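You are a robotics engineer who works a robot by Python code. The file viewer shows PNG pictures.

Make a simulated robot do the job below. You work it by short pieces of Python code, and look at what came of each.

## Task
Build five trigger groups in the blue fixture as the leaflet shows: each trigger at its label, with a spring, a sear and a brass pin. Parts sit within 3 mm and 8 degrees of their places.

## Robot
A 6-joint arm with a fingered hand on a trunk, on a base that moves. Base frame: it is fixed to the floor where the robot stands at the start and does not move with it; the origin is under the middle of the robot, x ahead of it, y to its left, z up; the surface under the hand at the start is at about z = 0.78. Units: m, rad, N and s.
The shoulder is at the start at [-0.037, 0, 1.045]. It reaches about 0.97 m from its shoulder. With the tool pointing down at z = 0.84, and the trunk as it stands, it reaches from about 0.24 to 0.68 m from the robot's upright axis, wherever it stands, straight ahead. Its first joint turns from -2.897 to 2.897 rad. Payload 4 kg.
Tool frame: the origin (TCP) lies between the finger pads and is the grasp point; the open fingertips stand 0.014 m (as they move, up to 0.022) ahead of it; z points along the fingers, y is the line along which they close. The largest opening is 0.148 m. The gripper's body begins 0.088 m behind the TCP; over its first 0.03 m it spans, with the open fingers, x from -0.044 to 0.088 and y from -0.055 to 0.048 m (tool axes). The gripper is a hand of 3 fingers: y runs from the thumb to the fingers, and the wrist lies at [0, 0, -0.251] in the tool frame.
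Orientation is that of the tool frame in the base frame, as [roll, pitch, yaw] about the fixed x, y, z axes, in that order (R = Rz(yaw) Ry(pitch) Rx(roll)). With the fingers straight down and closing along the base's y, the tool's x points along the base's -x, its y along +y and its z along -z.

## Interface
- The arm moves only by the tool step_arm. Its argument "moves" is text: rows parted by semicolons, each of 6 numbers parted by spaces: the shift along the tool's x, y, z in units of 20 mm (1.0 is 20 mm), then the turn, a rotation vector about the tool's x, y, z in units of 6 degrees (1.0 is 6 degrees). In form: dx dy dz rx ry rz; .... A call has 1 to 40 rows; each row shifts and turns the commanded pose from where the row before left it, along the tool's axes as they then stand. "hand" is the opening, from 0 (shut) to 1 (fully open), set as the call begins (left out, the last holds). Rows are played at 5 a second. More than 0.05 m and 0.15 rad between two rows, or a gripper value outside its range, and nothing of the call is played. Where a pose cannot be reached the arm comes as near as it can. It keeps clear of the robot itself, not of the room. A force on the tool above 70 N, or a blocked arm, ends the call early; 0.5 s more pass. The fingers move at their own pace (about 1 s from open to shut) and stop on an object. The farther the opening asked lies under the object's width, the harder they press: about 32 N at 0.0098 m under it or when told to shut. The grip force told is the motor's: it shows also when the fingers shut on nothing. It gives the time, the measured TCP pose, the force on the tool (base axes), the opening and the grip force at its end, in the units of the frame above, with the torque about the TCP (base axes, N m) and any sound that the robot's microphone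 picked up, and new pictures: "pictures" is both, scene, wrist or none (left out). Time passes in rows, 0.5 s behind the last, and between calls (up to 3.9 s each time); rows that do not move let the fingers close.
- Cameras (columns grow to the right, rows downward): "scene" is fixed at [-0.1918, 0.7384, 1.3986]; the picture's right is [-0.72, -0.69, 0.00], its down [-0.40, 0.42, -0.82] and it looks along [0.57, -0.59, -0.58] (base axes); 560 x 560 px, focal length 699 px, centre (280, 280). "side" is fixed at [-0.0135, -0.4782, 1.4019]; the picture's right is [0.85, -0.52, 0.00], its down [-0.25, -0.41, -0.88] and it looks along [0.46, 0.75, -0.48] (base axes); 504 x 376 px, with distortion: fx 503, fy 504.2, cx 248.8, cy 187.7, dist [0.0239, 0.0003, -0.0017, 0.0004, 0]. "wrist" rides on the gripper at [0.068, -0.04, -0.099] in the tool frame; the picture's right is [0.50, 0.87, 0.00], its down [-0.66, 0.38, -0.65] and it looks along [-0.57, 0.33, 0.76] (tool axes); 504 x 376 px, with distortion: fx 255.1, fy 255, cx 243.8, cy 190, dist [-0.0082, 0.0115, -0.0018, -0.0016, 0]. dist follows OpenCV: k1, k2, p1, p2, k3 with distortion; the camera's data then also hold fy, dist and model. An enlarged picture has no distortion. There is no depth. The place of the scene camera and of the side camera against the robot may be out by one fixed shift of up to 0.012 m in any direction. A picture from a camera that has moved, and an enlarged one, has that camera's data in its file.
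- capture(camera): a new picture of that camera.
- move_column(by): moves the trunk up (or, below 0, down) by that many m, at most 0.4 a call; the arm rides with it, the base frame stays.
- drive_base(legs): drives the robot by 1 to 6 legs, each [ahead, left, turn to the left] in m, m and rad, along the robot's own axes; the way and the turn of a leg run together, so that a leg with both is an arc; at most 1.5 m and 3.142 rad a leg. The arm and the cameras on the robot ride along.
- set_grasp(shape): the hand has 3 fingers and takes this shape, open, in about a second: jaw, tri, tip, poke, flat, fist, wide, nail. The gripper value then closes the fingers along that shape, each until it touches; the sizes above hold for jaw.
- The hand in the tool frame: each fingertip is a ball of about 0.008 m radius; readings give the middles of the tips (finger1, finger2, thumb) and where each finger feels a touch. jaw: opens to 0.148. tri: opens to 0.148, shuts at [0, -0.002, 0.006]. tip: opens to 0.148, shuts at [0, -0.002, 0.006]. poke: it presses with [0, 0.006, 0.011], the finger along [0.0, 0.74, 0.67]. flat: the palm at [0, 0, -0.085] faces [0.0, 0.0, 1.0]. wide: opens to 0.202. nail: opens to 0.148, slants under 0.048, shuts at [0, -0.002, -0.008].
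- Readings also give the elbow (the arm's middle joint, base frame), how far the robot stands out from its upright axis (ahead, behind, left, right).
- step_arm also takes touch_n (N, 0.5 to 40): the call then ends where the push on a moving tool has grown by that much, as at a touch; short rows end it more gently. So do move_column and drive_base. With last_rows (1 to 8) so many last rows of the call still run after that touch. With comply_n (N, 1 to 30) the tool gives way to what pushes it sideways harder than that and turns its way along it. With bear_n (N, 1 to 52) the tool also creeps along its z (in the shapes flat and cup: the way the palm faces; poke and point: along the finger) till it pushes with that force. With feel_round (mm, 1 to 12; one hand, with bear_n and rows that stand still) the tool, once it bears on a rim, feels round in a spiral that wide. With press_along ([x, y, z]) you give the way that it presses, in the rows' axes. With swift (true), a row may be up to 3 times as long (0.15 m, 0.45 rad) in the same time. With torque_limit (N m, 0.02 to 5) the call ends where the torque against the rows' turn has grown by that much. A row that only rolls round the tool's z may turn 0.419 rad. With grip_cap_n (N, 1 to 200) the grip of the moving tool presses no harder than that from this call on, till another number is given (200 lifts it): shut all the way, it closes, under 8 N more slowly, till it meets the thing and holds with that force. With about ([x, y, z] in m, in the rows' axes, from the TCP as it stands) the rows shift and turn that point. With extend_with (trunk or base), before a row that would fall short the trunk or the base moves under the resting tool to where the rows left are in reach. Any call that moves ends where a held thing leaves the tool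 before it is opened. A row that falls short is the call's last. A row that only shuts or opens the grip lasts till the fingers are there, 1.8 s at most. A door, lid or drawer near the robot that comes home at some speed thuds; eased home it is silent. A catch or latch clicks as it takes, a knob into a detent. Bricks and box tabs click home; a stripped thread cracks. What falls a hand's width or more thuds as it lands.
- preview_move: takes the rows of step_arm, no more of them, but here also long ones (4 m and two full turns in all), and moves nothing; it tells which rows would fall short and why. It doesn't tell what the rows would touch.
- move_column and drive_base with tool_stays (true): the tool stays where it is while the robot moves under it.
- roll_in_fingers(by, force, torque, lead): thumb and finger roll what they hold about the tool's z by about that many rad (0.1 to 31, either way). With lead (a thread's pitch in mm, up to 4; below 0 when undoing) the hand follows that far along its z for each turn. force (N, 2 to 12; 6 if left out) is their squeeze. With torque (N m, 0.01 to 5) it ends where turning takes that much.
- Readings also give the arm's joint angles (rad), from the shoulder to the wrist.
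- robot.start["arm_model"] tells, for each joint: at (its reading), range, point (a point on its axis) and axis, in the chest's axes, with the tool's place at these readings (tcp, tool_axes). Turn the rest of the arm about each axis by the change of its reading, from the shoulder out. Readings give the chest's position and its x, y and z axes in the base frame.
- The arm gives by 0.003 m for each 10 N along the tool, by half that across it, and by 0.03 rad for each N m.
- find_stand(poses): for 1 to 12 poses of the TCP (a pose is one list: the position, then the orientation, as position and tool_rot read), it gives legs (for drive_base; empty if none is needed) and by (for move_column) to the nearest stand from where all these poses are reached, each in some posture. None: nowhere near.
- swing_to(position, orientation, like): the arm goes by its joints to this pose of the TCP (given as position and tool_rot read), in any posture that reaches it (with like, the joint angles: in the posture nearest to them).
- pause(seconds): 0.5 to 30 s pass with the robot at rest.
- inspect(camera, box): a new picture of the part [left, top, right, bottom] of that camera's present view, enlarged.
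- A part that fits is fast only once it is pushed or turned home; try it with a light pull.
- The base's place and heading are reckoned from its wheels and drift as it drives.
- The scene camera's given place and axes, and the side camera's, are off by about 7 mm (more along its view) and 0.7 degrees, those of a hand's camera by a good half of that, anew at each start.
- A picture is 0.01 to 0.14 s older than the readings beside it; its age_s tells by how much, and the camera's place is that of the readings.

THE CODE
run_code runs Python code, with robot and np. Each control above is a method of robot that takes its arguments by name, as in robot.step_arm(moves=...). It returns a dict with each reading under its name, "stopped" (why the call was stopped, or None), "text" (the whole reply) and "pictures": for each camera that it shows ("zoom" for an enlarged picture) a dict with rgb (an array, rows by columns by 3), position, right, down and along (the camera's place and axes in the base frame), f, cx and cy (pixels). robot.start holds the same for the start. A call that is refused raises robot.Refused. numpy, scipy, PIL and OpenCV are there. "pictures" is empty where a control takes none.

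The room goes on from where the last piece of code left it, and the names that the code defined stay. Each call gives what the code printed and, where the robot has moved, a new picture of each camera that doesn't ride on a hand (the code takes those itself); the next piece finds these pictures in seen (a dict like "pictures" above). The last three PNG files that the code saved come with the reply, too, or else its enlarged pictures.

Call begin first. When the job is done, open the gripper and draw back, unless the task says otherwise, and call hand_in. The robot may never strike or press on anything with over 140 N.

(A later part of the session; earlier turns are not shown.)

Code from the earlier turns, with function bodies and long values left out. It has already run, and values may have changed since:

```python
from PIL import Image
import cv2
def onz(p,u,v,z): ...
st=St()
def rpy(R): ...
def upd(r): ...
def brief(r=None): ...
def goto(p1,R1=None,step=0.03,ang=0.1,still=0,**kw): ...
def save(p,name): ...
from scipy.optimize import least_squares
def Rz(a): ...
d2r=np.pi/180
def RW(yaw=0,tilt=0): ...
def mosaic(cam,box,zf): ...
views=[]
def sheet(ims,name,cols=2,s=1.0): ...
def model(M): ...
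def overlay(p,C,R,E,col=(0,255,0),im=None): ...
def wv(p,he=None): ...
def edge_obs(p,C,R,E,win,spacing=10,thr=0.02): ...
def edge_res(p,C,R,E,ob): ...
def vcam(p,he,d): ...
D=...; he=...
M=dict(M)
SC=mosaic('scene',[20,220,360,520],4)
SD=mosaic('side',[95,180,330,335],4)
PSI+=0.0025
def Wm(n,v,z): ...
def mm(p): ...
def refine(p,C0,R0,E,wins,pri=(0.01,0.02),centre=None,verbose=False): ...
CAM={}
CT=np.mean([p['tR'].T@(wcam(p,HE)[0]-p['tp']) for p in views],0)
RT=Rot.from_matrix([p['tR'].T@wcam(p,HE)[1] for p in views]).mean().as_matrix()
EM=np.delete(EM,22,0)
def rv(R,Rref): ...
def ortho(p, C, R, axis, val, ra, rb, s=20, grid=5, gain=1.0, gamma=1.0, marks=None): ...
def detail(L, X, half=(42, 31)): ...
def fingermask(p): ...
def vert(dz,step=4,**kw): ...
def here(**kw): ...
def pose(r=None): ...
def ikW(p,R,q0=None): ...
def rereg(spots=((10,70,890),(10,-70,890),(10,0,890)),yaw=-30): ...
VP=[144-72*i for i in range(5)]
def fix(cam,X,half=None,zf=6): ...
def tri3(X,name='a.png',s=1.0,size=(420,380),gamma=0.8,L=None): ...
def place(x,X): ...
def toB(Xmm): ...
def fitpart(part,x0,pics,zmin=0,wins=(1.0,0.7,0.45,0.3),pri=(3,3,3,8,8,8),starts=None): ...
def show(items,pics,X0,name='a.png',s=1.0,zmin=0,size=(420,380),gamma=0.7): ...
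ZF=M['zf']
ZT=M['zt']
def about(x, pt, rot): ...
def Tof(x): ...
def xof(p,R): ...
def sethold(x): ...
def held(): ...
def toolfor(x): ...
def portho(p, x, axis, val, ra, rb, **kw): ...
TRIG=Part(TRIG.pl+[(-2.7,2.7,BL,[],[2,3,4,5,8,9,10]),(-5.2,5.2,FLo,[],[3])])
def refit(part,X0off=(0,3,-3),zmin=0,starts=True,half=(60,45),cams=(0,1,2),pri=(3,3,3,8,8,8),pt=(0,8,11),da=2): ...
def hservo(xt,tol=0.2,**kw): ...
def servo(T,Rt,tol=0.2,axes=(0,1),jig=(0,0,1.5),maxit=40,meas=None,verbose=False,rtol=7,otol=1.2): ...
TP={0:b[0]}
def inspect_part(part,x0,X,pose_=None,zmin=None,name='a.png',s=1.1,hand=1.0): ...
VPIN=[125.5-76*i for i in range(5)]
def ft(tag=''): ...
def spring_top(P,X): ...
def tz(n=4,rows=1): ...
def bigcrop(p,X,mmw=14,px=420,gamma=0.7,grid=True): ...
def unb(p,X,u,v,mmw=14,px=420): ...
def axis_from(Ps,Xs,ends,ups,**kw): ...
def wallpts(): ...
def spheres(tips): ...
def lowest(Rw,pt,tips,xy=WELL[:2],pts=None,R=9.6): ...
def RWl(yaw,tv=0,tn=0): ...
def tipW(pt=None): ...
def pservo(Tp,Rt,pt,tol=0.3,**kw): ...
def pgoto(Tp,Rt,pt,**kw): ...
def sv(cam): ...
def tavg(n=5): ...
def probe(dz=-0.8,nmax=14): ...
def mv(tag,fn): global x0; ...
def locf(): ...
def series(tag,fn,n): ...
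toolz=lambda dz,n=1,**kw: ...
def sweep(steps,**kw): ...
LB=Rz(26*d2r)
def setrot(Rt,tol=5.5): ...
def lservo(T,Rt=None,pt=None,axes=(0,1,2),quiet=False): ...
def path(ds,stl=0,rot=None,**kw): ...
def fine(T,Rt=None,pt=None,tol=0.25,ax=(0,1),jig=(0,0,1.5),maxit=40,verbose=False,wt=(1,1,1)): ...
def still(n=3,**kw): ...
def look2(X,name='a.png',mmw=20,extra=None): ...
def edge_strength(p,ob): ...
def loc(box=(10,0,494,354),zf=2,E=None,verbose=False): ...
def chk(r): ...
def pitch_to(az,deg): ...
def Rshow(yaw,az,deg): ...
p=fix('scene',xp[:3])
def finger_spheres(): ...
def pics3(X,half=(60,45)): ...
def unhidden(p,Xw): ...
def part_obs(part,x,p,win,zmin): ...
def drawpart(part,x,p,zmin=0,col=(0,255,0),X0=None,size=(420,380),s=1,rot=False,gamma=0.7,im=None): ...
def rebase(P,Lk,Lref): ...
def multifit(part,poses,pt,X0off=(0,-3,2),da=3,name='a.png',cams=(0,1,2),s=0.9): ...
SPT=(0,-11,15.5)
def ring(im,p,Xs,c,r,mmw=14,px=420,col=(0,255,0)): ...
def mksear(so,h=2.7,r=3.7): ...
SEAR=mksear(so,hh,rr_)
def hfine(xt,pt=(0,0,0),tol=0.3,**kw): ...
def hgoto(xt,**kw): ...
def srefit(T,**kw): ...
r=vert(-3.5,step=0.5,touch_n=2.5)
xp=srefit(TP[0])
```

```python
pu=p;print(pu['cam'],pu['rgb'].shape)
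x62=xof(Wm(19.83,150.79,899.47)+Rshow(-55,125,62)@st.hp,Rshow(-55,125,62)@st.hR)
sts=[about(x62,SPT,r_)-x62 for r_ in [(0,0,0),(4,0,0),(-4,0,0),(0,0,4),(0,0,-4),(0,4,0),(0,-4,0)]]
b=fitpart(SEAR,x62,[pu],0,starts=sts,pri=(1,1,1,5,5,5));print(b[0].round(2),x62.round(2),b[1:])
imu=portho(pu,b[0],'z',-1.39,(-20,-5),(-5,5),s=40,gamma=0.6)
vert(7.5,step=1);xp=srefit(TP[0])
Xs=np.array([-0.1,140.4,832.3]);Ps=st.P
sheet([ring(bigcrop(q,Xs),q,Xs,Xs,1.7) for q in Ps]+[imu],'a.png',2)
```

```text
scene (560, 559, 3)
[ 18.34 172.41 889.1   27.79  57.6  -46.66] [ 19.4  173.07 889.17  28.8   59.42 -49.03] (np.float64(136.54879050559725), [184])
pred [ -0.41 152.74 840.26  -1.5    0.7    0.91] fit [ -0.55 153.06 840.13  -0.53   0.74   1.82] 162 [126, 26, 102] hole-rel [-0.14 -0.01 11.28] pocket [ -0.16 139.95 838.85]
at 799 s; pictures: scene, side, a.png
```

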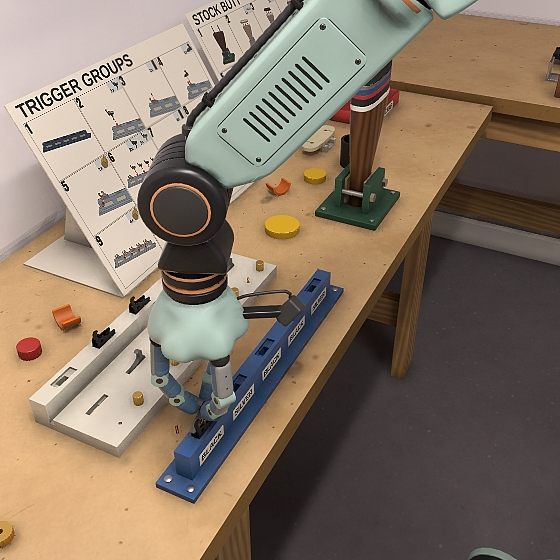

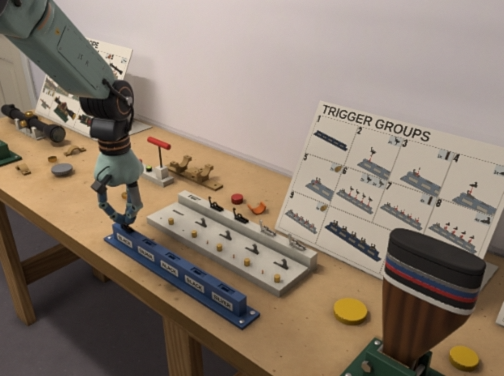

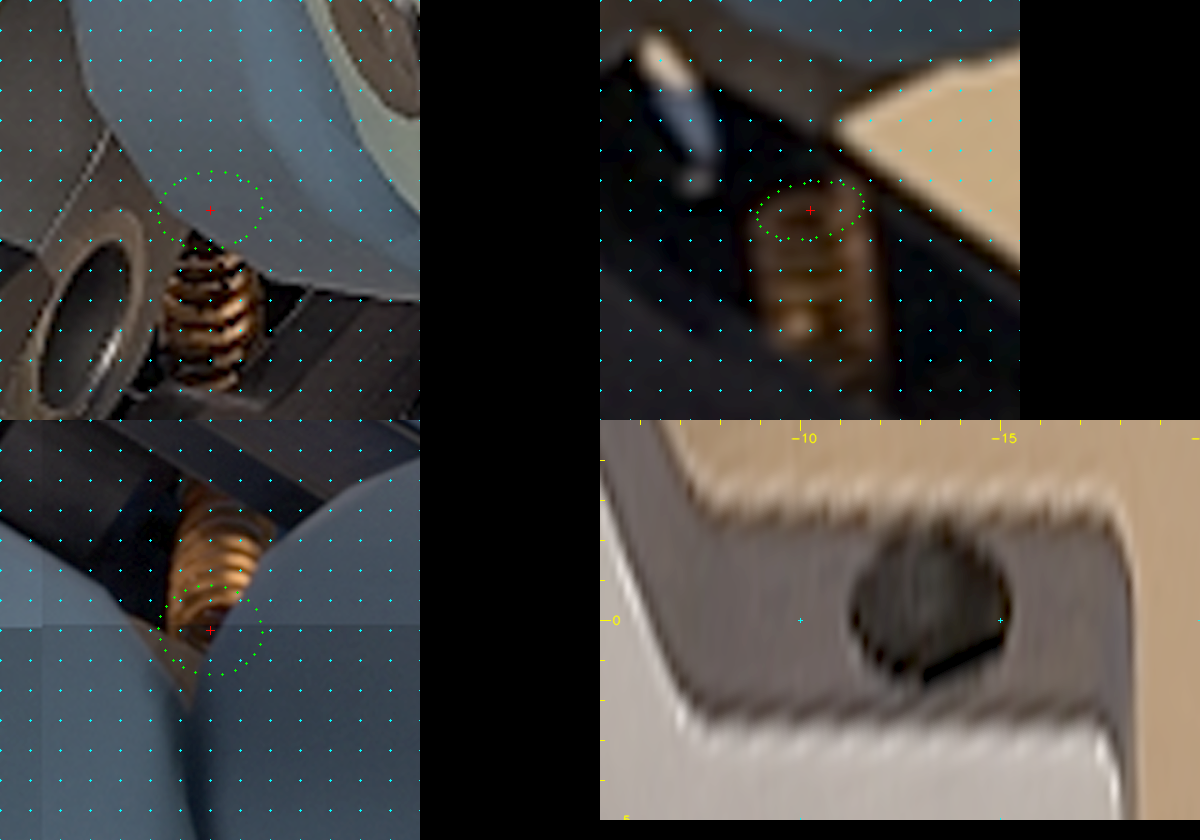

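```python
POCK=np.array([0,-13.25,-1.39])
def ptool(pt): return (st.hp+st.hR@(np.array(pt,float)*1e-3))*1e3
def centre_aim(pt,axes=(0,1)):
    x=tipW(pt);return lservo(x,None,pt,axes=axes,quiet=True)
def trim(T,pt,tol=0.13,ax=(0,1),maxit=10,maxrot=2.6,verbose=True,R0=None):
    # whole grid steps plus small turns about the tool point, until pt lies on T
    T=np.array(T,float);ax=list(ax);here();R0=st.vR.copy() if R0 is None else R0
    for it in range(maxit):
        x=tipW(pt);e=T-x;lever=x-mm(st.L['vp']);dr=rv(st.vR,R0)*1e-3
        if verbose: print(' trim',it,e.round(2),(dr/d2r).round(2))
        if np.linalg.norm(e[ax])<tol: return x
        u=lever/np.linalg.norm(lever);best=None;k0=np.round(LB.T@e);free_=[a for a in range(3) if a not in ax][0]
        for dk in [(a,b_,c) for a in(-1,0,1) for b_ in(-1,0,1) for c in(-1,0,1)]:
            k=k0+dk
            if free_==2: k[2]=0
            r_=e-LB@k;r_[free_]=0;w=np.cross(lever,r_)/np.dot(lever,lever)
            cost=np.linalg.norm(dr+w)/d2r+0.3*np.abs(k).sum()+(0.5*abs((e-LB@k)[free_]) if free_!=2 else 0)
            if best is None or cost<best[0]: best=(cost,k,w)
        _,k,w=best
        path([LB@k+np.array([0,0,1e-3])],rot=w*1e3);here()
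    print('trim: not converged');return tipW(pt)
hfine([-0.35,153.7,ZF+18.5,0,0,1.0],pt=POCK,tol=0.45)
xp=srefit(TP[0])
x=trim([-0.1,140.45,0],ptool(POCK))
xp=srefit(TP[0])
```

```text
fine 1 err [ 0.43  0.25 -0.06] [-3.6 -0.4  0.8]
pred [ -0.79 153.46 840.94  -0.21  -0.02   1.04] fit [ -0.8  153.   841.07  -1.15  -0.09   0.16] 170 [134, 30, 102] hole-rel [-0.39 -0.07 12.22] pocket [ -0.76 139.88 839.93]
 trim 0 [   0.65    0.73 -839.93] [0. 0. 0.]
 trim 1 [  -0.04   -0.16 -839.89] [0.84 0.38 0.05]
 trim 2 [   0.4    -0.08 -840.18] [ 0.63  0.88 -0.02]
 trim 3 [  -0.33    0.22 -839.57] [ 0.28 -0.25  0.01]
 trim 4 [   0.32   -0.54 -840.27] [ 0.87  0.67 -0.02]
 trim 5 [  -0.22    0.44 -839.53] [-0.39 -0.04  0.02]
 trim 6 [   0.08   -0.11 -839.62] [ 0.48  0.4  -0.01]
 trim 7 [   0.05   -0.04 -839.57] [0.48 0.41 0.  ]
pred [ -0.17 153.76 840.8   -0.66   0.32   0.17] fit [ -0.13 153.59 840.76  -1.22   0.24   0.02] 181 [124, 35, 103] hole-rel [ 0.28  0.52 11.91] pocket [ -0.13 140.46 839.64]
at 806 s; pictures: scene, side, 3592_zoom.png, 3593_zoom.png, 3594_zoom.png
```

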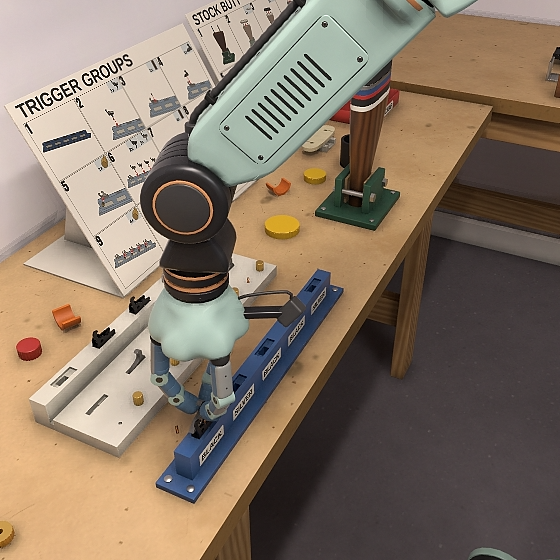

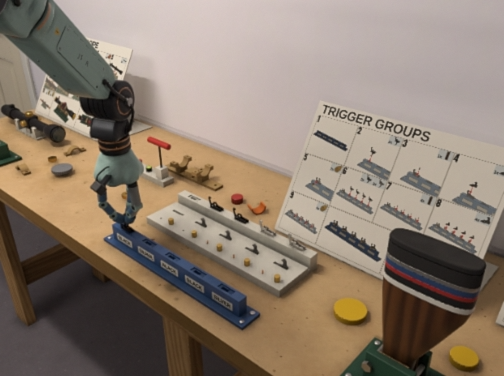

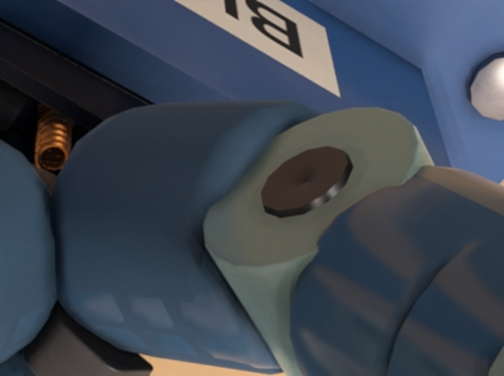

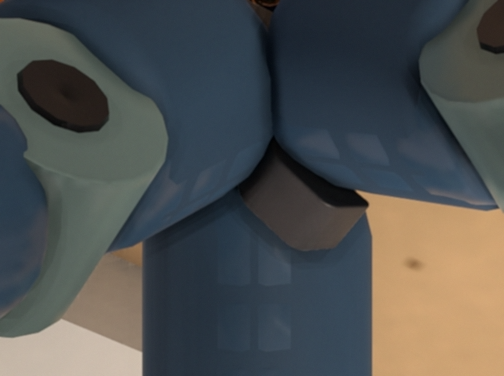

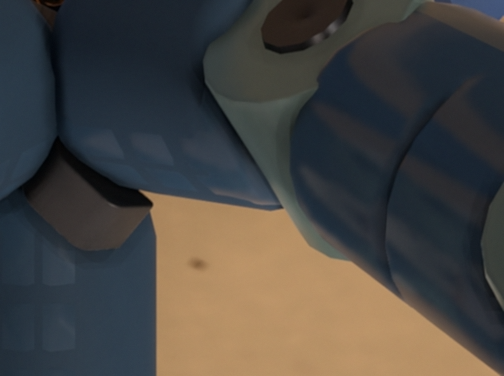

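```python
r=vert(-6,step=0.75,touch_n=2.5);print(r['stopped']);xp=srefit(TP[0])
pk=place(xp,POCK)
if np.linalg.norm(pk[:2]-[-0.1,140.45])<0.25:
    r=vert(-4,step=0.5,touch_n=2.5);print(r['stopped']);tavg(3);xp=srefit(TP[0])
show([(SEAR,xp),(TRIG,TP[0])],st.P,xp[:3]+[0,-4,1],zmin=ZF,s=1.0)
```

```text
None
pred [ -0.05 153.66 835.65  -1.22   0.24   0.02] fit [ -0.09 153.84 835.64  -0.79   0.37   0.36] 169 [114, 21, 101] hole-rel [0.32 0.77 6.79] pocket [ -0.01 140.72 834.43]
None
tips r [8.9 9.5 8.2] z [6.4 5.4 4.8] w 0.0026 gf 3.4 F [-0.2 -0.2 -0.2] touch [[2.2, 3.0, 5.7], [-3.0, 4.0, 6.3], [-0.0, -1.3, 6.0]]
pred [  0.12 153.93 831.42  -0.79   0.36   0.36] fit [ -0.01 153.96 831.51  -0.72   0.52   0.66] 167 [101, 19, 102] hole-rel [0.4  0.89 2.66] pocket [  0.13 140.84 830.27]
at 811 s; pictures: scene, side, a.png
```

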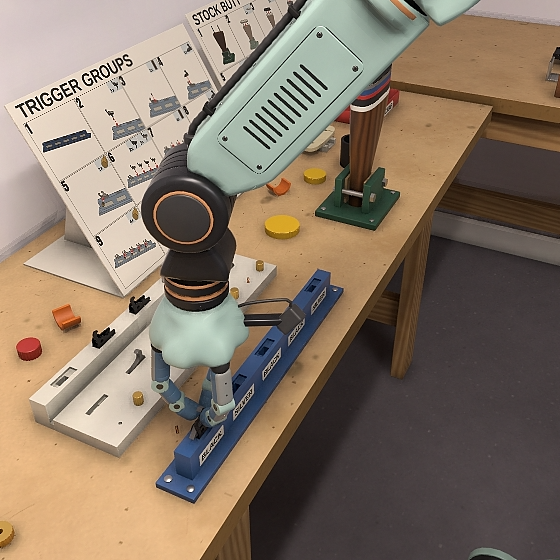

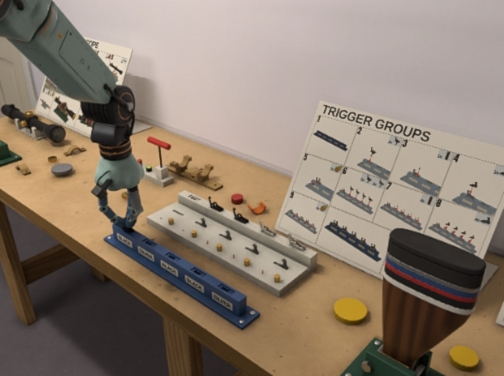

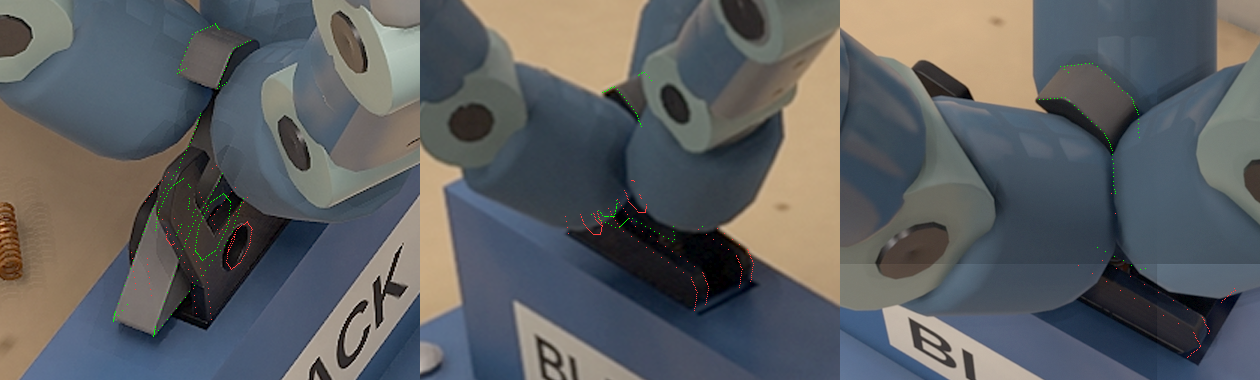

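```python
HOLE=np.array([0,9.55,6.45]);H=place(TP[0],HOLE)
x=trim(H+[0.1,0.1,0],ptool((0,0,0)),tol=0.25,verbose=False);xp=srefit(TP[0])
r=vert(-4,step=0.5,touch_n=2.0);print(r['stopped']);tavg(3);xp=srefit(TP[0])
show([(SEAR,xp),(TRIG,TP[0])],st.P,xp[:3]+[0,-4,3],zmin=ZF,s=1.0)
```

```text
pred [ -0.47 153.03 831.59  -0.32   0.2    0.68] fit [ -0.31 153.19 831.45  -0.14  -0.37   1.15] 151 [95, 19, 100] hole-rel [0.1  0.12 2.6 ] pocket [ -0.04 140.09 830.08]
stopped in row 8: the force on the tool changed by as much as was asked; the commanded pose now lies on the row's line, as far along as the tool got
tips r [8.9 9.5 8.2] z [6.4 5.4 4.8] w 0.0026 gf 3.0 F [-0.3 -0.1  0.8] touch [[1.9, 3.0, 6.2], [-3.2, 3.8, 6.0], [-0.1, -1.1, 6.1]]
pred [ -0.34 153.29 828.65  -0.14  -0.37   1.07] fit [ -0.32 153.35 828.78  -0.64  -0.66   1.97] 143 [88, 13, 92] hole-rel [ 0.09  0.28 -0.07] pocket [  0.14 140.25 827.53]
at 820 s; pictures: scene, side, a.png
```

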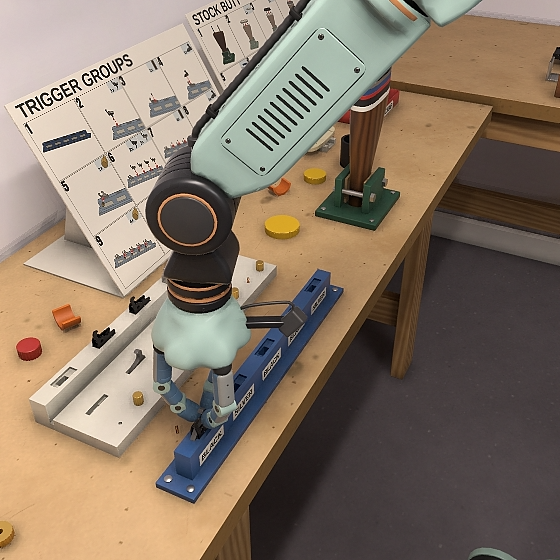

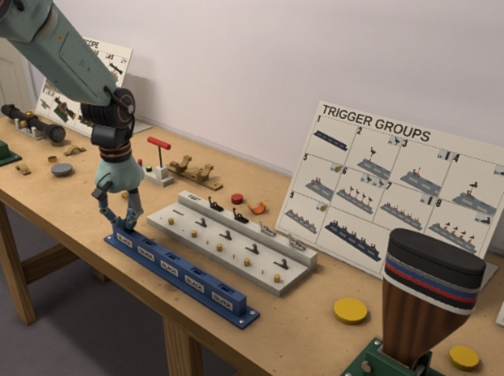

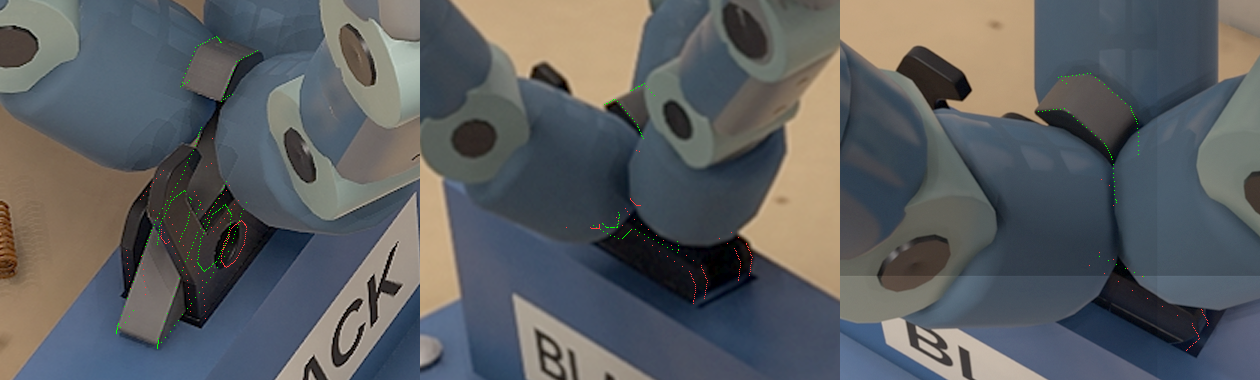

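```python
still(5,hand=0.09);ft();vert(35,step=3,touch_n=3);ft()
def check_group(i,T0,S0=None,name='a.png',s=1.2):
    goto(Wm(0,VP[i],890),RW(-30),ang=0.14,hand=1.0);goto(Wm(-10,VP[i]+9.5,885),RW(-30,25),ang=0.14,still=2);here()
    Pw=detail(st.L,(0,VP[i]+3,ZF+10),(60,45));Pw['S']=finger_spheres()
    goto(Wm(30,VP[i],935),RW(-90),ang=0.14,still=2);here();X=(0,VP[i]+3,ZF+10);P=[fix('scene',X),fix('side',X),Pw]
    S=finger_spheres()
    for q in P[:2]: q['S']=S
    if S0 is not None:
        for q in P: q['occ']=[(SEAR,S0)]
    T=fitpart(TRIG,T0,P,ZF+0.3,starts=[np.array([0,dv,0,a,0,0]) for a in (0,-2) for dv in (0,-0.6,0.6)])[0];items=[(TRIG,T)];Sx=None
    print('trigger rel',(T-[0,VP[i],ZF,0,0,0]).round(2))
    if S0 is not None:
        for q in P: q['occ']=[(TRIG,T)]
        Sx=fitpart(SEAR,S0,P,ZF+0.3,starts=[about(S0,(0,0,0),(a,0,0))-S0 for a in (0,-3,3)])[0];items.append((SEAR,Sx))
        print('sear hole rel',(Sx[:3]-place(T,HOLE)).round(2),Sx[3:].round(2))
    st.P=P
    if name: show(items,P,np.array(X),name,s,zmin=ZF)
    return T,Sx
TP[0],S0_=check_group(0,TP[0],xp);SP={0:S0_}
```

```text
r [14.4 14.4 14.5] z [6.4 5.7 6.8] w 0.0132 gf 0.2 F [0.7, -0.7, 0.0] touch None
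 r [14.4 14.4 14.5] z [6.4 5.7 6.8] w 0.0132 gf 0.1 F [0.3, 0.0, -0.4] touch None
trigger rel [ 0.21  0.06  0.21 -0.46 -0.4   0.14]
sear hole rel [-0.39 -0.67 -0.56] [-2.76 -0.32  0.94]
at 829 s; pictures: scene, side, a.png
```

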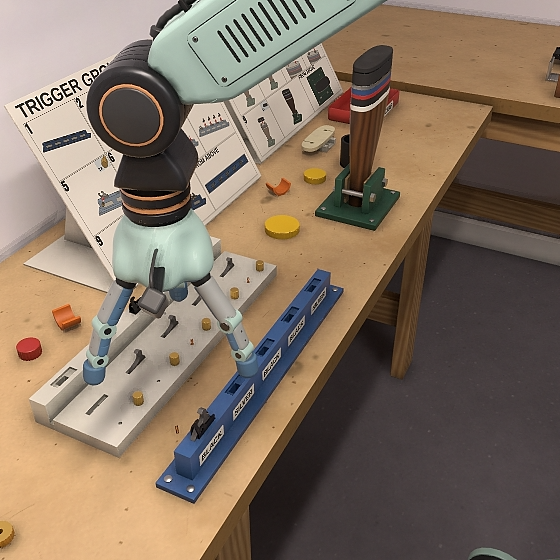

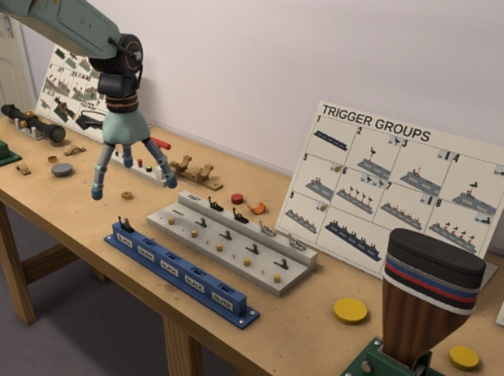

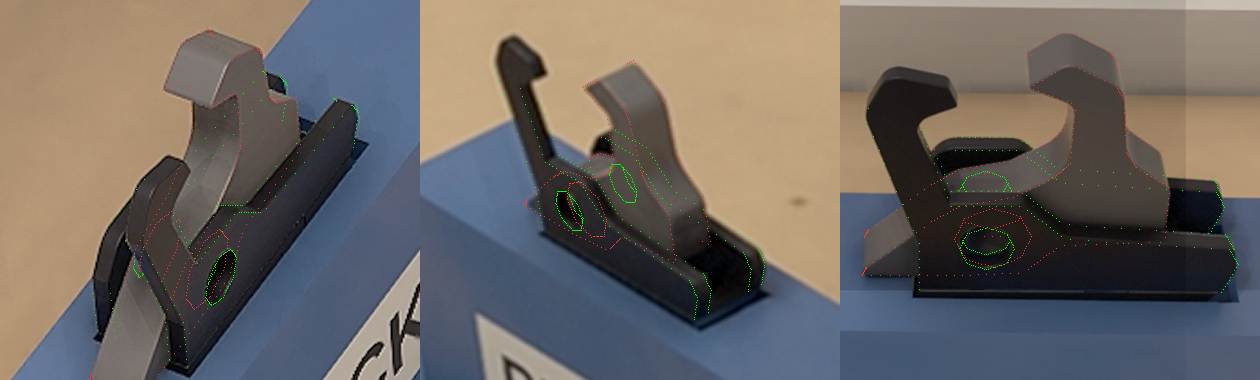

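```python
v7=wv(views[7]);print('box',[mm(onz(v7,u,v,z)).round(0) for u,v,z in [(680,680,0.0),(680,690,0.15),(680,690,0.3)]])
Image.fromarray(views[7]['rgb'][600:846,480:900]).resize((840,492)).save('a.png')
print('robot',mm(np.r_[st.r['robot x, y, heading'][:2],0]),st.r['stands out'])
for back in (0,50,70,90):
    print('back',back)
    for i in (0,1,2,3,4):
        out=[]
        for n in (-50,-14):
            q,e=ikW(Wm(n+back,VP[i]+9.5,829),RW(-150,90),q0=[0,0.9,0,2.4,0,-1.9,1.0]);out.append((q[[0,1,3,4,5,6]].round(2),round(e*1e3,1)))
        print('  ',i,out)
```

```text
box [array([-993.,    4.,    0.]), array([-846.,   -7.,  150.]), array([-668.,  -19.,  300.])]
robot [-433.22164926   -7.14869121    0.        ] [0.52, 0.31, 0.336, 0.26]
back 0
   0 [(array([-0.65,  1.03,  2.44,  0.74, -2.01,  1.28]), np.float64(0.4)), (array([-0.58,  1.  ,  2.38,  0.63, -1.94,  1.19]), np.float64(0.0))]
   1 [(array([-0.46,  0.98,  2.55,  0.58, -2.01,  1.27]), np.float64(20.2)), (array([-0.36,  0.98,  2.47,  0.43, -2.01,  1.18]), np.float64(8.1))]
   2 [(array([-0.17,  0.96,  2.57,  0.28, -2.01,  1.16]), np.float64(38.4)), (array([-0.07,  0.94,  2.53,  0.11, -2.01,  1.09]), np.float64(18.0))]
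   3 [(array([ 0.37,  0.97,  2.57, -0.47, -2.01,  0.87]), np.float64(30.0)), (array([ 0.25,  0.96,  2.51, -0.28, -2.01,  0.96]), np.float64(14.6))]
   4 [(array([ 0.59,  1.01,  2.5 , -0.67, -2.01,  0.82]), np.float64(11.0)), (array([ 0.49,  1.01,  2.43, -0.53, -2.01,  0.9 ]), np.float64(0.6))]
back 50
   0 [(array([-0.55,  0.98,  2.35,  0.59, -1.92,  1.16]), np.float64(0.0)), (array([-0.49,  0.96,  2.28,  0.52, -1.84,  1.1 ]), np.float64(0.0))]
   1 [(array([-0.33,  0.99,  2.44,  0.38, -2.01,  1.16]), np.float64(2.8)), (array([-0.29,  0.96,  2.36,  0.32, -1.92,  1.11]), np.float64(0.0))]
   2 [(array([-0.06,  0.96,  2.49,  0.09, -2.01,  1.08]), np.float64(11.6)), (array([-0.05,  0.97,  2.39,  0.07, -1.97,  1.07]), np.float64(0.0))]
   3 [(array([ 0.23,  0.97,  2.47, -0.25, -2.01,  0.98]), np.float64(8.6)), (array([ 0.2 ,  0.97,  2.38, -0.19, -1.96,  1.01]), np.float64(0.0))]
   4 [(array([ 0.47,  0.99,  2.4 , -0.49, -1.98,  0.93]), np.float64(0.0)), (array([ 0.42,  0.96,  2.32, -0.42, -1.88,  0.99]), np.float64(0.0))]
back 70
   0 [(array([-0.52,  0.97,  2.31,  0.55, -1.87,  1.12]), np.float64(0.0)), (array([-0.47,  0.95,  2.23,  0.49, -1.79,  1.07]), np.float64(0.0))]
   1 [(array([-0.3 ,  0.98,  2.39,  0.34, -1.97,  1.13]), np.float64(0.0)), (array([-0.27,  0.95,  2.31,  0.29, -1.86,  1.08]), np.float64(0.0))]
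   2 [(array([-0.05,  0.97,  2.43,  0.08, -2.01,  1.07]), np.float64(2.4)), (array([-0.04,  0.95,  2.34,  0.06, -1.91,  1.06]), np.float64(0.0))]
   3 [(array([ 0.21,  0.98,  2.42, -0.21, -2.01,  1.  ]), np.float64(0.0)), (array([ 0.19,  0.95,  2.33, -0.18, -1.89,  1.02]), np.float64(0.0))]
   4 [(array([ 0.44,  0.98,  2.36, -0.45, -1.93,  0.97]), np.float64(0.0)), (array([ 0.4 ,  0.95,  2.27, -0.39, -1.83,  1.02]), np.float64(0.0))]
back 90
   0 [(array([-0.49,  0.96,  2.27,  0.51, -1.83,  1.09]), np.float64(0.0)), (array([-0.44,  0.95,  2.18,  0.46, -1.74,  1.04]), np.float64(0.0))]
   1 [(array([-0.28,  0.96,  2.35,  0.31, -1.91,  1.1 ]), np.float64(0.0)), (array([-0.25,  0.94,  2.26,  0.27, -1.81,  1.07]), np.float64(0.0))]
   2 [(array([-0.05,  0.96,  2.38,  0.07, -1.96,  1.06]), np.float64(0.0)), (array([-0.04,  0.94,  2.29,  0.06, -1.84,  1.06]), np.float64(0.0))]
   3 [(array([ 0.19,  0.96,  2.37, -0.19, -1.94,  1.01]), np.float64(0.0)), (array([ 0.18,  0.94,  2.28, -0.16, -1.83,  1.04]), np.float64(0.0))]
   4 [(array([ 0.42,  0.96,  2.31, -0.41, -1.87,  1.  ]), np.float64(0.0)), (array([ 0.38,  0.94,  2.23, -0.36, -1.78,  1.04]), np.float64(0.0))]
at 829 s; pictures: a.png
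```

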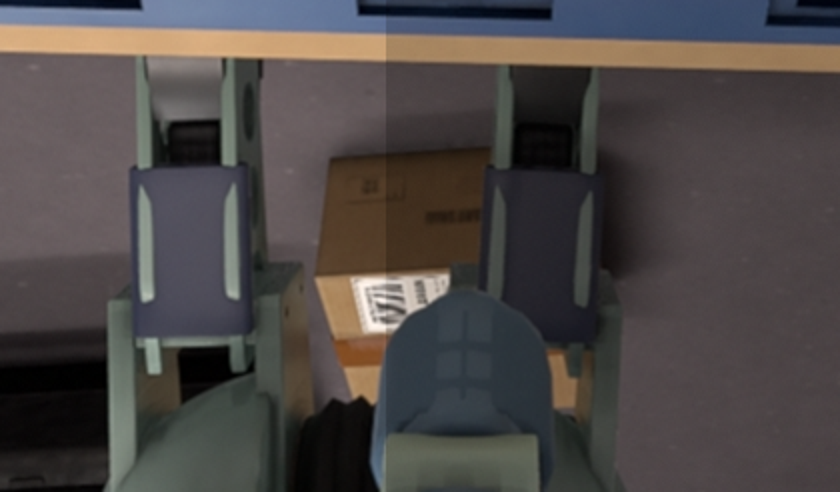

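```python
goto(Wm(0,0,950),RW(-30),ang=0.14,hand=0.5)
r=upd(robot.drive_base(legs=[[-0.09,0.0,0]]));brief();print(r['robot x, y, heading'])
rereg()
def toodo(p,R): return (st.Rc.T@(p-st.tc)).tolist(),rpy(st.Rc.T@R).tolist()
def swing(T,R,q0):
    q,e=ikW(Wm(*T),R,q0);assert e<1e-3,(q,e);p_,o_=toodo(Wm(*T),R)
    r=upd(robot.swing_to(position=p_,orientation=o_,like=q.tolist()));st.vR=None;print('swing',r['stopped'],r['joint angles']);return r
goto(Wm(0,0,960),RW(-150),ang=0.14);upd(robot.set_grasp(shape='nail'));still(6,hand=0.08,grip_cap_n=200)
QH=[0,0.8,0,2.3,0,-1.7,1.05];QD=[0,0.5,0,1.5,0,1.0,1.05]
swing((-30,0,930),RW(-150,90),QH);brief()
goto(Wm(-45,153.5,880),RW(-150,90),step=0.02);r=goto(Wm(-45,153.5,830),RW(-150,90),step=0.005,touch_n=5);brief();print(r['joint angles'])
p=mosaic('wrist',(0,0,504,376),2);tp,tR=pose();save(dict(rgb=overlay(p,tp+tR@CT,tR@RT,EM)),'a.png')
```

```text
t 832.8 stop None p [0.1874 0.2538 0.9508] rpy [ 3.138 -0.001  2.912] F [-0.9, 1.0, -0.6] w 0.074 gf 0.0
[-0.222, 0.1203, 0.31]
270 0.98 [-0.42 -0.02  0.12] [ 1.  -0.2  0.6]
257 0.96 [ 1.34 -0.35  1.51] [ 1.9 -0.1  1.7]
275 0.95 [-1.4   1.09  0.43] [0.5 0.2 1.1]
yaw 0.0014513451709722406 t [-0.00032322 -0.00010921  0.00017486]
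swing None [-0.024, 0.616, 0.0, 2.489, 0.042, -1.712, 1.047]
t 848.6 stop None p [0.2467 0.2736 0.9289] rpy [ 1.58  -1.046  1.854] F [0.3, -0.2, -0.4] w 0.0114 gf 0.1
t 853.4 stop None p [0.1879 0.416  0.8299] rpy [ 1.562 -1.051  1.875] F [0.6, -0.5, 0.1] w 0.0114 gf 0.0
[-0.476, 0.958, 0.0, 2.25, 0.492, -1.815, 1.084]
at 853 s; pictures: scene, side, a.png
```

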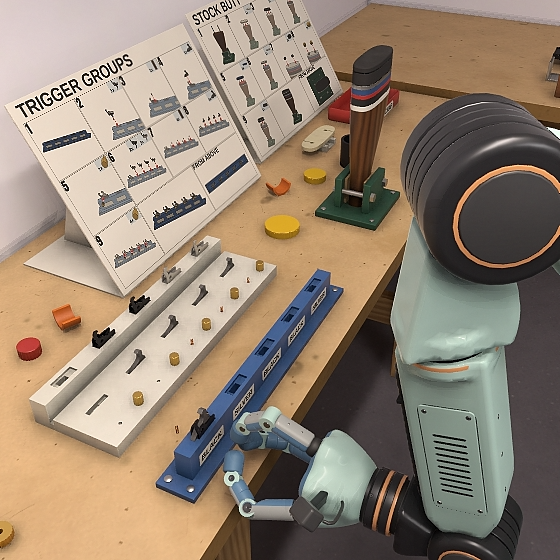

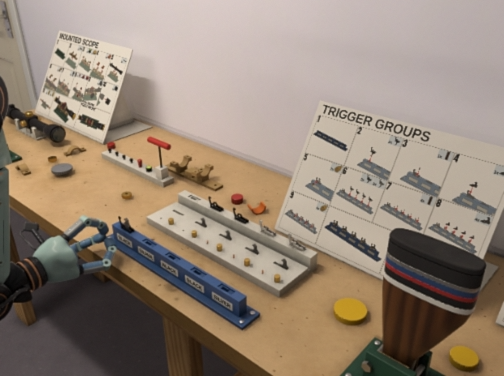

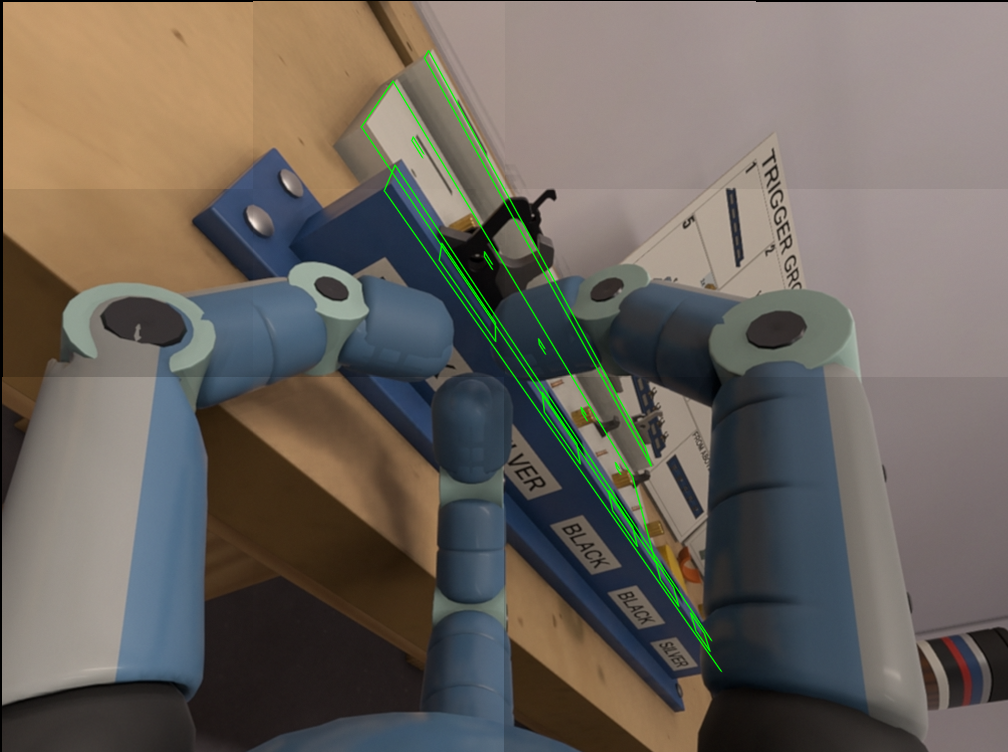

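```python
ph=p;ph['mask']=fingermask(ph)
sheet([ortho(SC,*CAM['scene'],'n',-10.05,(100,200),(776,826),s=7),ortho(SC,*CAM['scene'],'z',784.4,(150,250),(-30,30),s=7),ortho(SD,*CAM['side'],'n',-10.05,(-200,-100),(776,826),s=7),ortho(SD,*CAM['side'],'z',784.4,(-240,-140),(-30,30),s=7)],'a.png',2)
```

```text
at 853 s; pictures: a.png
```

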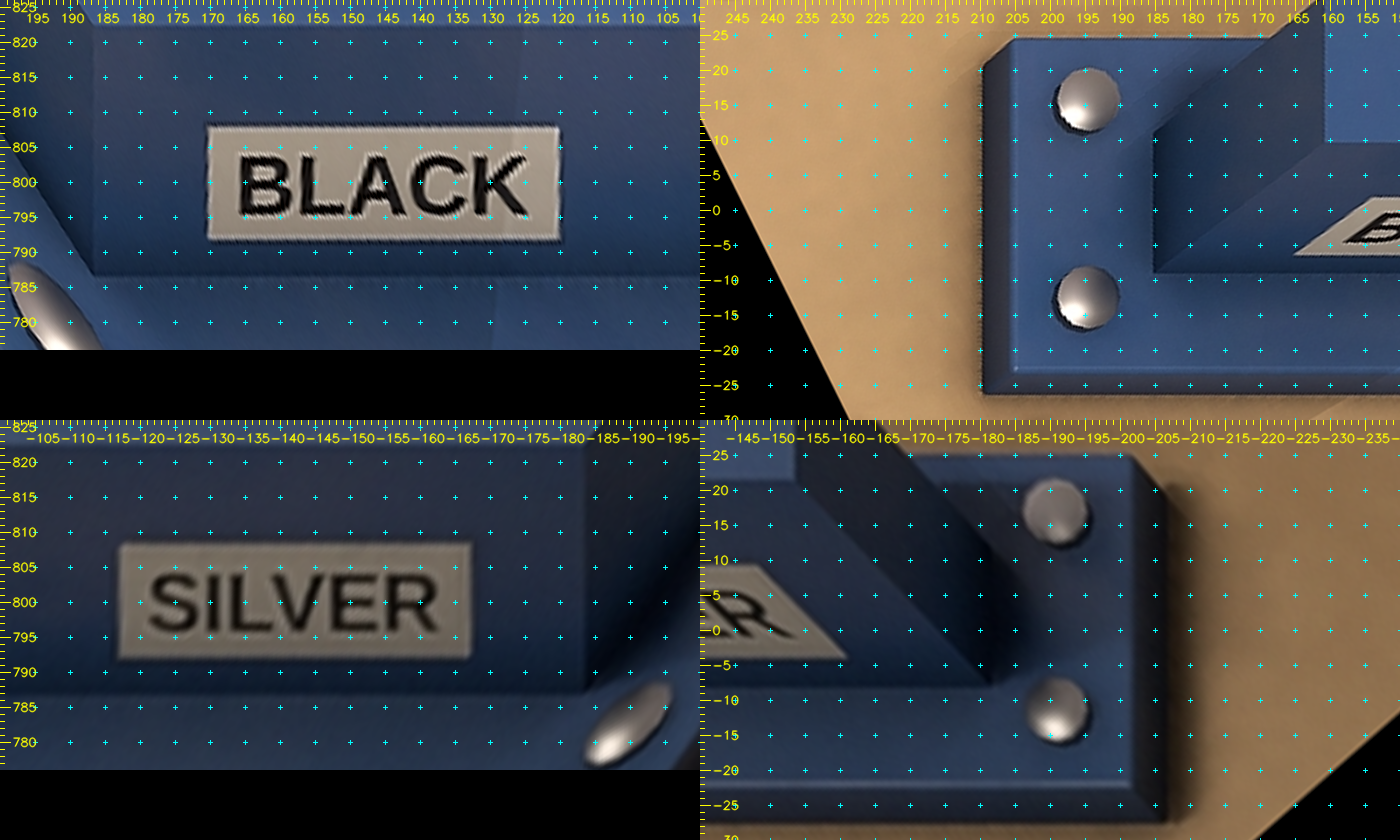

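```python
def front(z):
    ln,lv,lh,z0,z1,bz,bn,bl,br,e0=z;E=[]
    for i in range(5):
        c=VP[i]+lv;E+=[((ln,c-lh,z0),(ln,c+lh,z0)),((ln,c-lh,z1),(ln,c+lh,z1)),((ln,c-lh,z0),(ln,c-lh,z1)),((ln,c+lh,z0),(ln,c+lh,z1))]
    E+=[((-bn,bl,bz),(bn,bl,bz)),((-bn,br,bz),(-bn,bl,bz)),((-bn,br,bz),(-10,br,bz)),((-10,186.66,bz),(-10,186.66,ZF)),((-10,e0,bz),(-10,e0,ZF))]
    return toB(np.array(E,float))
z0=np.array([-10.3,1.6,25.1,792,808.2,786.5,24,206.7,-203.3,-183.3]);z=z0.copy()
G=[(SC,*CAM['scene']),(SD,*CAM['side'])]+[(views[k],*refine(views[k],*vcam(views[k],he,D[k]),EM,[4,3],pri=(0.001,0.002),centre=views[k]['tp'])[:2]) for k in (1,2)]
for win in (4,3,2):
    OB=[edge_obs(p,C,R,front(z),win) for p,C,R in G]
    def f(z):
        rr=np.concatenate([edge_res(p,C,R,front(z),ob) for (p,C,R),ob in zip(G,OB)]);c=win/5
        return np.r_[np.sign(rr)*c*np.sqrt(np.log1p((rr/c)**2))/1.5,(z-z0)/2]
    z=least_squares(f,z).x
print(z.round(2));EF0=front(z)
M['e0']=z[9];EM=model(M)
top=toB(np.array([((10.05,186.66,ZF),(-10,186.66,ZF)),((10.05,z[9],ZF),(10.05,186.66,ZF)),((-10,z[9],ZF),(-10,186.66,ZF)),((M['t0'],M['tl'],ZT),(M['t1'],M['tl'],ZT))]))
EF=np.r_[EF0,top]
best=None
for d in [(a,b_,c) for a in (-3,0,3) for b_ in (-3,0,3) for c in (-3,0,3)]:
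    t0=tp+Rz(PSI)@np.array(d)*1e-3;C,R,info=refine(ph,t0+tR@CT,tR@RT,EF,[8,5,3,2],pri=(0.003,0.004),centre=t0)
    if best is None or info['n']*info['inl']>best[2]['n']*best[2]['inl']: best=(C,R,info)
C,R,info=best;vR=R@RT.T;vp=C-vR@CT;print(info,mm(vp),mm(tp),rv(vR,tR))
im=overlay(ph,C,R,EF);im[ph['mask']==0]//=2;Image.fromarray(im).save('a.png')
```

```text
[ -10.31    1.62   25.15  792.27  808.69  785.92   23.98  206.54 -203.17 -183.39]
{'n': 145, 'med': 0.14401879761601952, 'inl': 0.9724137931034482, 'x': array([2.58, 0.14, 0.6 , 0.9 , 1.14, 2.87]), 'sd': array([0.35, 0.14, 0.18, 1.65, 3.16, 1.44])} [-45.25386649 152.40553135 827.67083128] [-44.76722671 153.01934548 830.0748564 ] [1.18754373 0.82836394 2.87044957]
at 853 s; pictures: a.png
```

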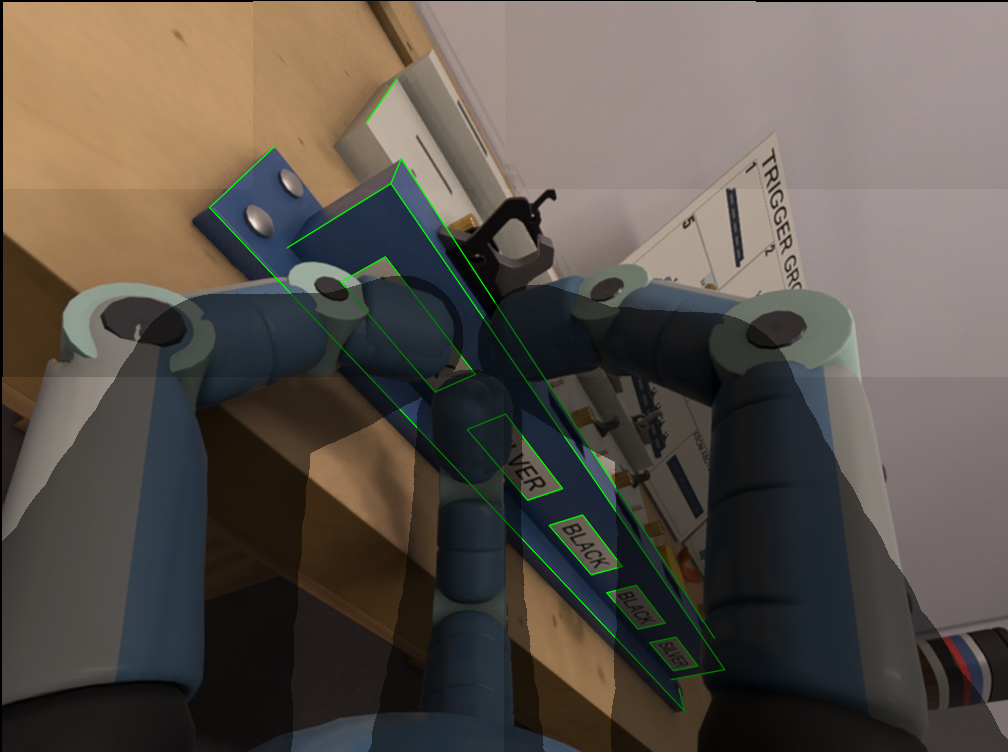

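```python
def fingermask(p):
    im=np.ones(p['rgb'].shape[:2],np.uint8)
    for t in np.array(st.r['fingertips'])*1e3:
        r=np.hypot(t[0],t[1]);u=np.array([t[0],t[1],0])/r;Z=np.array([0,0,1.])
        if r>55: ch=[((r+2)*u+6*Z,12),((0.6*r+23)*u-20*Z,13),((0.35*r+29)*u-50*Z,13),(36*u-95*Z,12)]
        elif t[2]>-2: ch=[((r+2.5)*u+7*Z,11),((r+10)*u-5*Z,11.5),((r*0.9+14)*u-12*Z,11),((0.5*r+34.5)*u-41*Z,12.5),(36*u-95*Z,11.5)]
        else: ch=[((r+2.5)*u-5.5*Z,11),((r+15)*u-9*Z,11.5),((r+22)*u-14*Z,11),((0.6*r+39)*u-45*Z,12.5),(36*u-95*Z,11.5)]
        for (a,ra),(b_,rb) in zip(ch[:-1],ch[1:]):
            for s in np.linspace(0,1,10):
                Y=((a*(1-s)+b_*s)*1e-3-CT)@RT;rad=(ra*(1-s)+rb*s)*1e-3;d=np.linalg.norm(Y)
                if Y[2]<rad*1.2: continue
                w=Y/d;e1=np.cross(w,[0,1,0]);e1/=np.linalg.norm(e1);e2=np.cross(w,e1);th=np.linspace(0,2*np.pi,20)[:,None]
                Q=w*np.sqrt(d*d-rad*rad)+rad*(np.cos(th)*e1+np.sin(th)*e2);Q=Q[Q[:,2]>0.002]
                uv=np.clip(Q[:,:2]/Q[:,2:]*p['f']+[p['cx'],p['cy']],-5000,5000);cv2.fillConvexPoly(im,cv2.convexHull(uv.astype(np.int32)),0)
    return im
BH=np.array([-0.5,-0.6,-2.4])
def loc(box=(10,0,494,354),zf=2,E=None,verbose=False):
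    p=mosaic('wrist',box,zf);tp,tR=pose();p['mask']=fingermask(p);best=None;alls=[];hz=tR[2,2]>-0.4
    if E is None: E=EF if hz else EM
    if hz: tp=tp+Rz(PSI)@BH*1e-3
    for d in [(0,0,0),(0,1.2,0),(0,-1.2,0),(1.5,0,0),(-1.5,0,0)]+([(0,0,1.5),(0,0,-1.5)] if hz else [(0,2.4,0),(0,-2.4,0)]):
        t0=tp+Rz(PSI)@np.array(d)*1e-3
        C,R,info=refine(p,t0+tR@CT,tR@RT,E,[6,4,3,2],pri=(0.0012,0.002),centre=t0)
        ob=edge_obs(p,C,R,E,2);rr=edge_res(p,C,R,E,ob);cnt=np.bincount(ob[:,0].astype(int))[ob[:,0].astype(int)]
        info['score']=float((np.exp(-0.5*(rr/0.4)**2)*np.minimum(edge_strength(p,ob),0.6)**0.7/np.sqrt(cnt)).sum())
        alls.append(np.r_[mm(C-R@RT.T@CT),info['score']])
        if best is None or info['score']>best[2]['score']: best=(C,R,info)
    C,R,info=best
    if verbose: print(info);print(np.array(alls).round(2))
    p['C'],p['R']=C,R;p['vR']=R@RT.T;p['vp']=C-p['vR']@CT;p['info']=info
    return p
here(verbose=True);im=overlay(st.L,st.L['C'],st.L['R'],EF);im[st.L['mask']==0]//=2;Image.fromarray(cv2.resize(im,None,fx=0.6,fy=0.6)).save('b.png')
def to_down(yaw=-90):
    p_,R_=pose();x=mm(p_);goto(Wm(min(x[0],-45),x[1],x[2]),step=0.005);goto(Wm(-45,x[1],900),step=0.015);goto(Wm(-30,0,930),RW(-150,90),step=0.02)
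    swing((0,0,960),RW(-150),QD);goto(Wm(0,0,950),RW(yaw),ang=0.12)
def to_level(v):
    goto(Wm(0,0,960),RW(-150),ang=0.08,step=0.015);chk(swing((-30,0,930),RW(-150,90),QH));chk(goto(Wm(-50,v,890),RW(-150,90),step=0.012))
to_down();still(3,hand=0.125)
goto(Wm(101,VPIN[0],850),RW(-90));x=fine((101,VPIN[0],816),RW(-90),tol=0.4)
r=vert(800.0-x[2],step=1.5,touch_n=3);x=here();print(x,r['stopped']);ft()
still(8,hand=0.0,grip_cap_n=5);tavg(3);print(here())
tri3((101,VPIN[0],803),s=1.0)
```

```text
{'n': 227, 'med': 0.12015319569674503, 'inl': 0.9427312775330396, 'x': array([ 0.09,  0.04, -1.57,  0.43,  0.82,  2.09]), 'sd': array([0.28, 0.12, 0.15, 0.97, 1.8 , 1.12]), 'score': 26.16457284059337}
[[-45.13 152.43 827.57  26.09]
 [-45.13 152.43 827.57  26.  ]
 [-45.13 152.42 827.57  26.16]
 [-45.   152.42 827.53  25.8 ]
 [-45.25 152.43 827.61  26.13]
 [-45.17 152.43 827.6   26.16]
 [-45.08 152.42 827.54  25.95]]
swing None [-0.005, 0.403, 0.0, 1.461, -0.003, 1.096, 1.072]
fine 1 err [ 0.27 -0.16 -0.07] [-0.7 -3.9  0.6]
[100.91343924 125.71508858 799.25731085] None
 r [17.5 17.6 16.4] z [-8.1 -8.4 -7.9] w 0.0179 gf 0.1 F [0.2, 0.1, -0.1] touch None
tips r [10.9 11.9 11. ] z [-8.  -9.2 -8.4] w 0.0101 gf 4.4 F [-0.2  0.2 -0.4] touch [[5.0, 2.7, -9.0], [-5.3, 3.3, -8.8], [0.3, -6.1, -8.9]]
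[101.0333911  125.74727405 799.58353112]
at 876 s; pictures: scene, side, b.png, a.png
```

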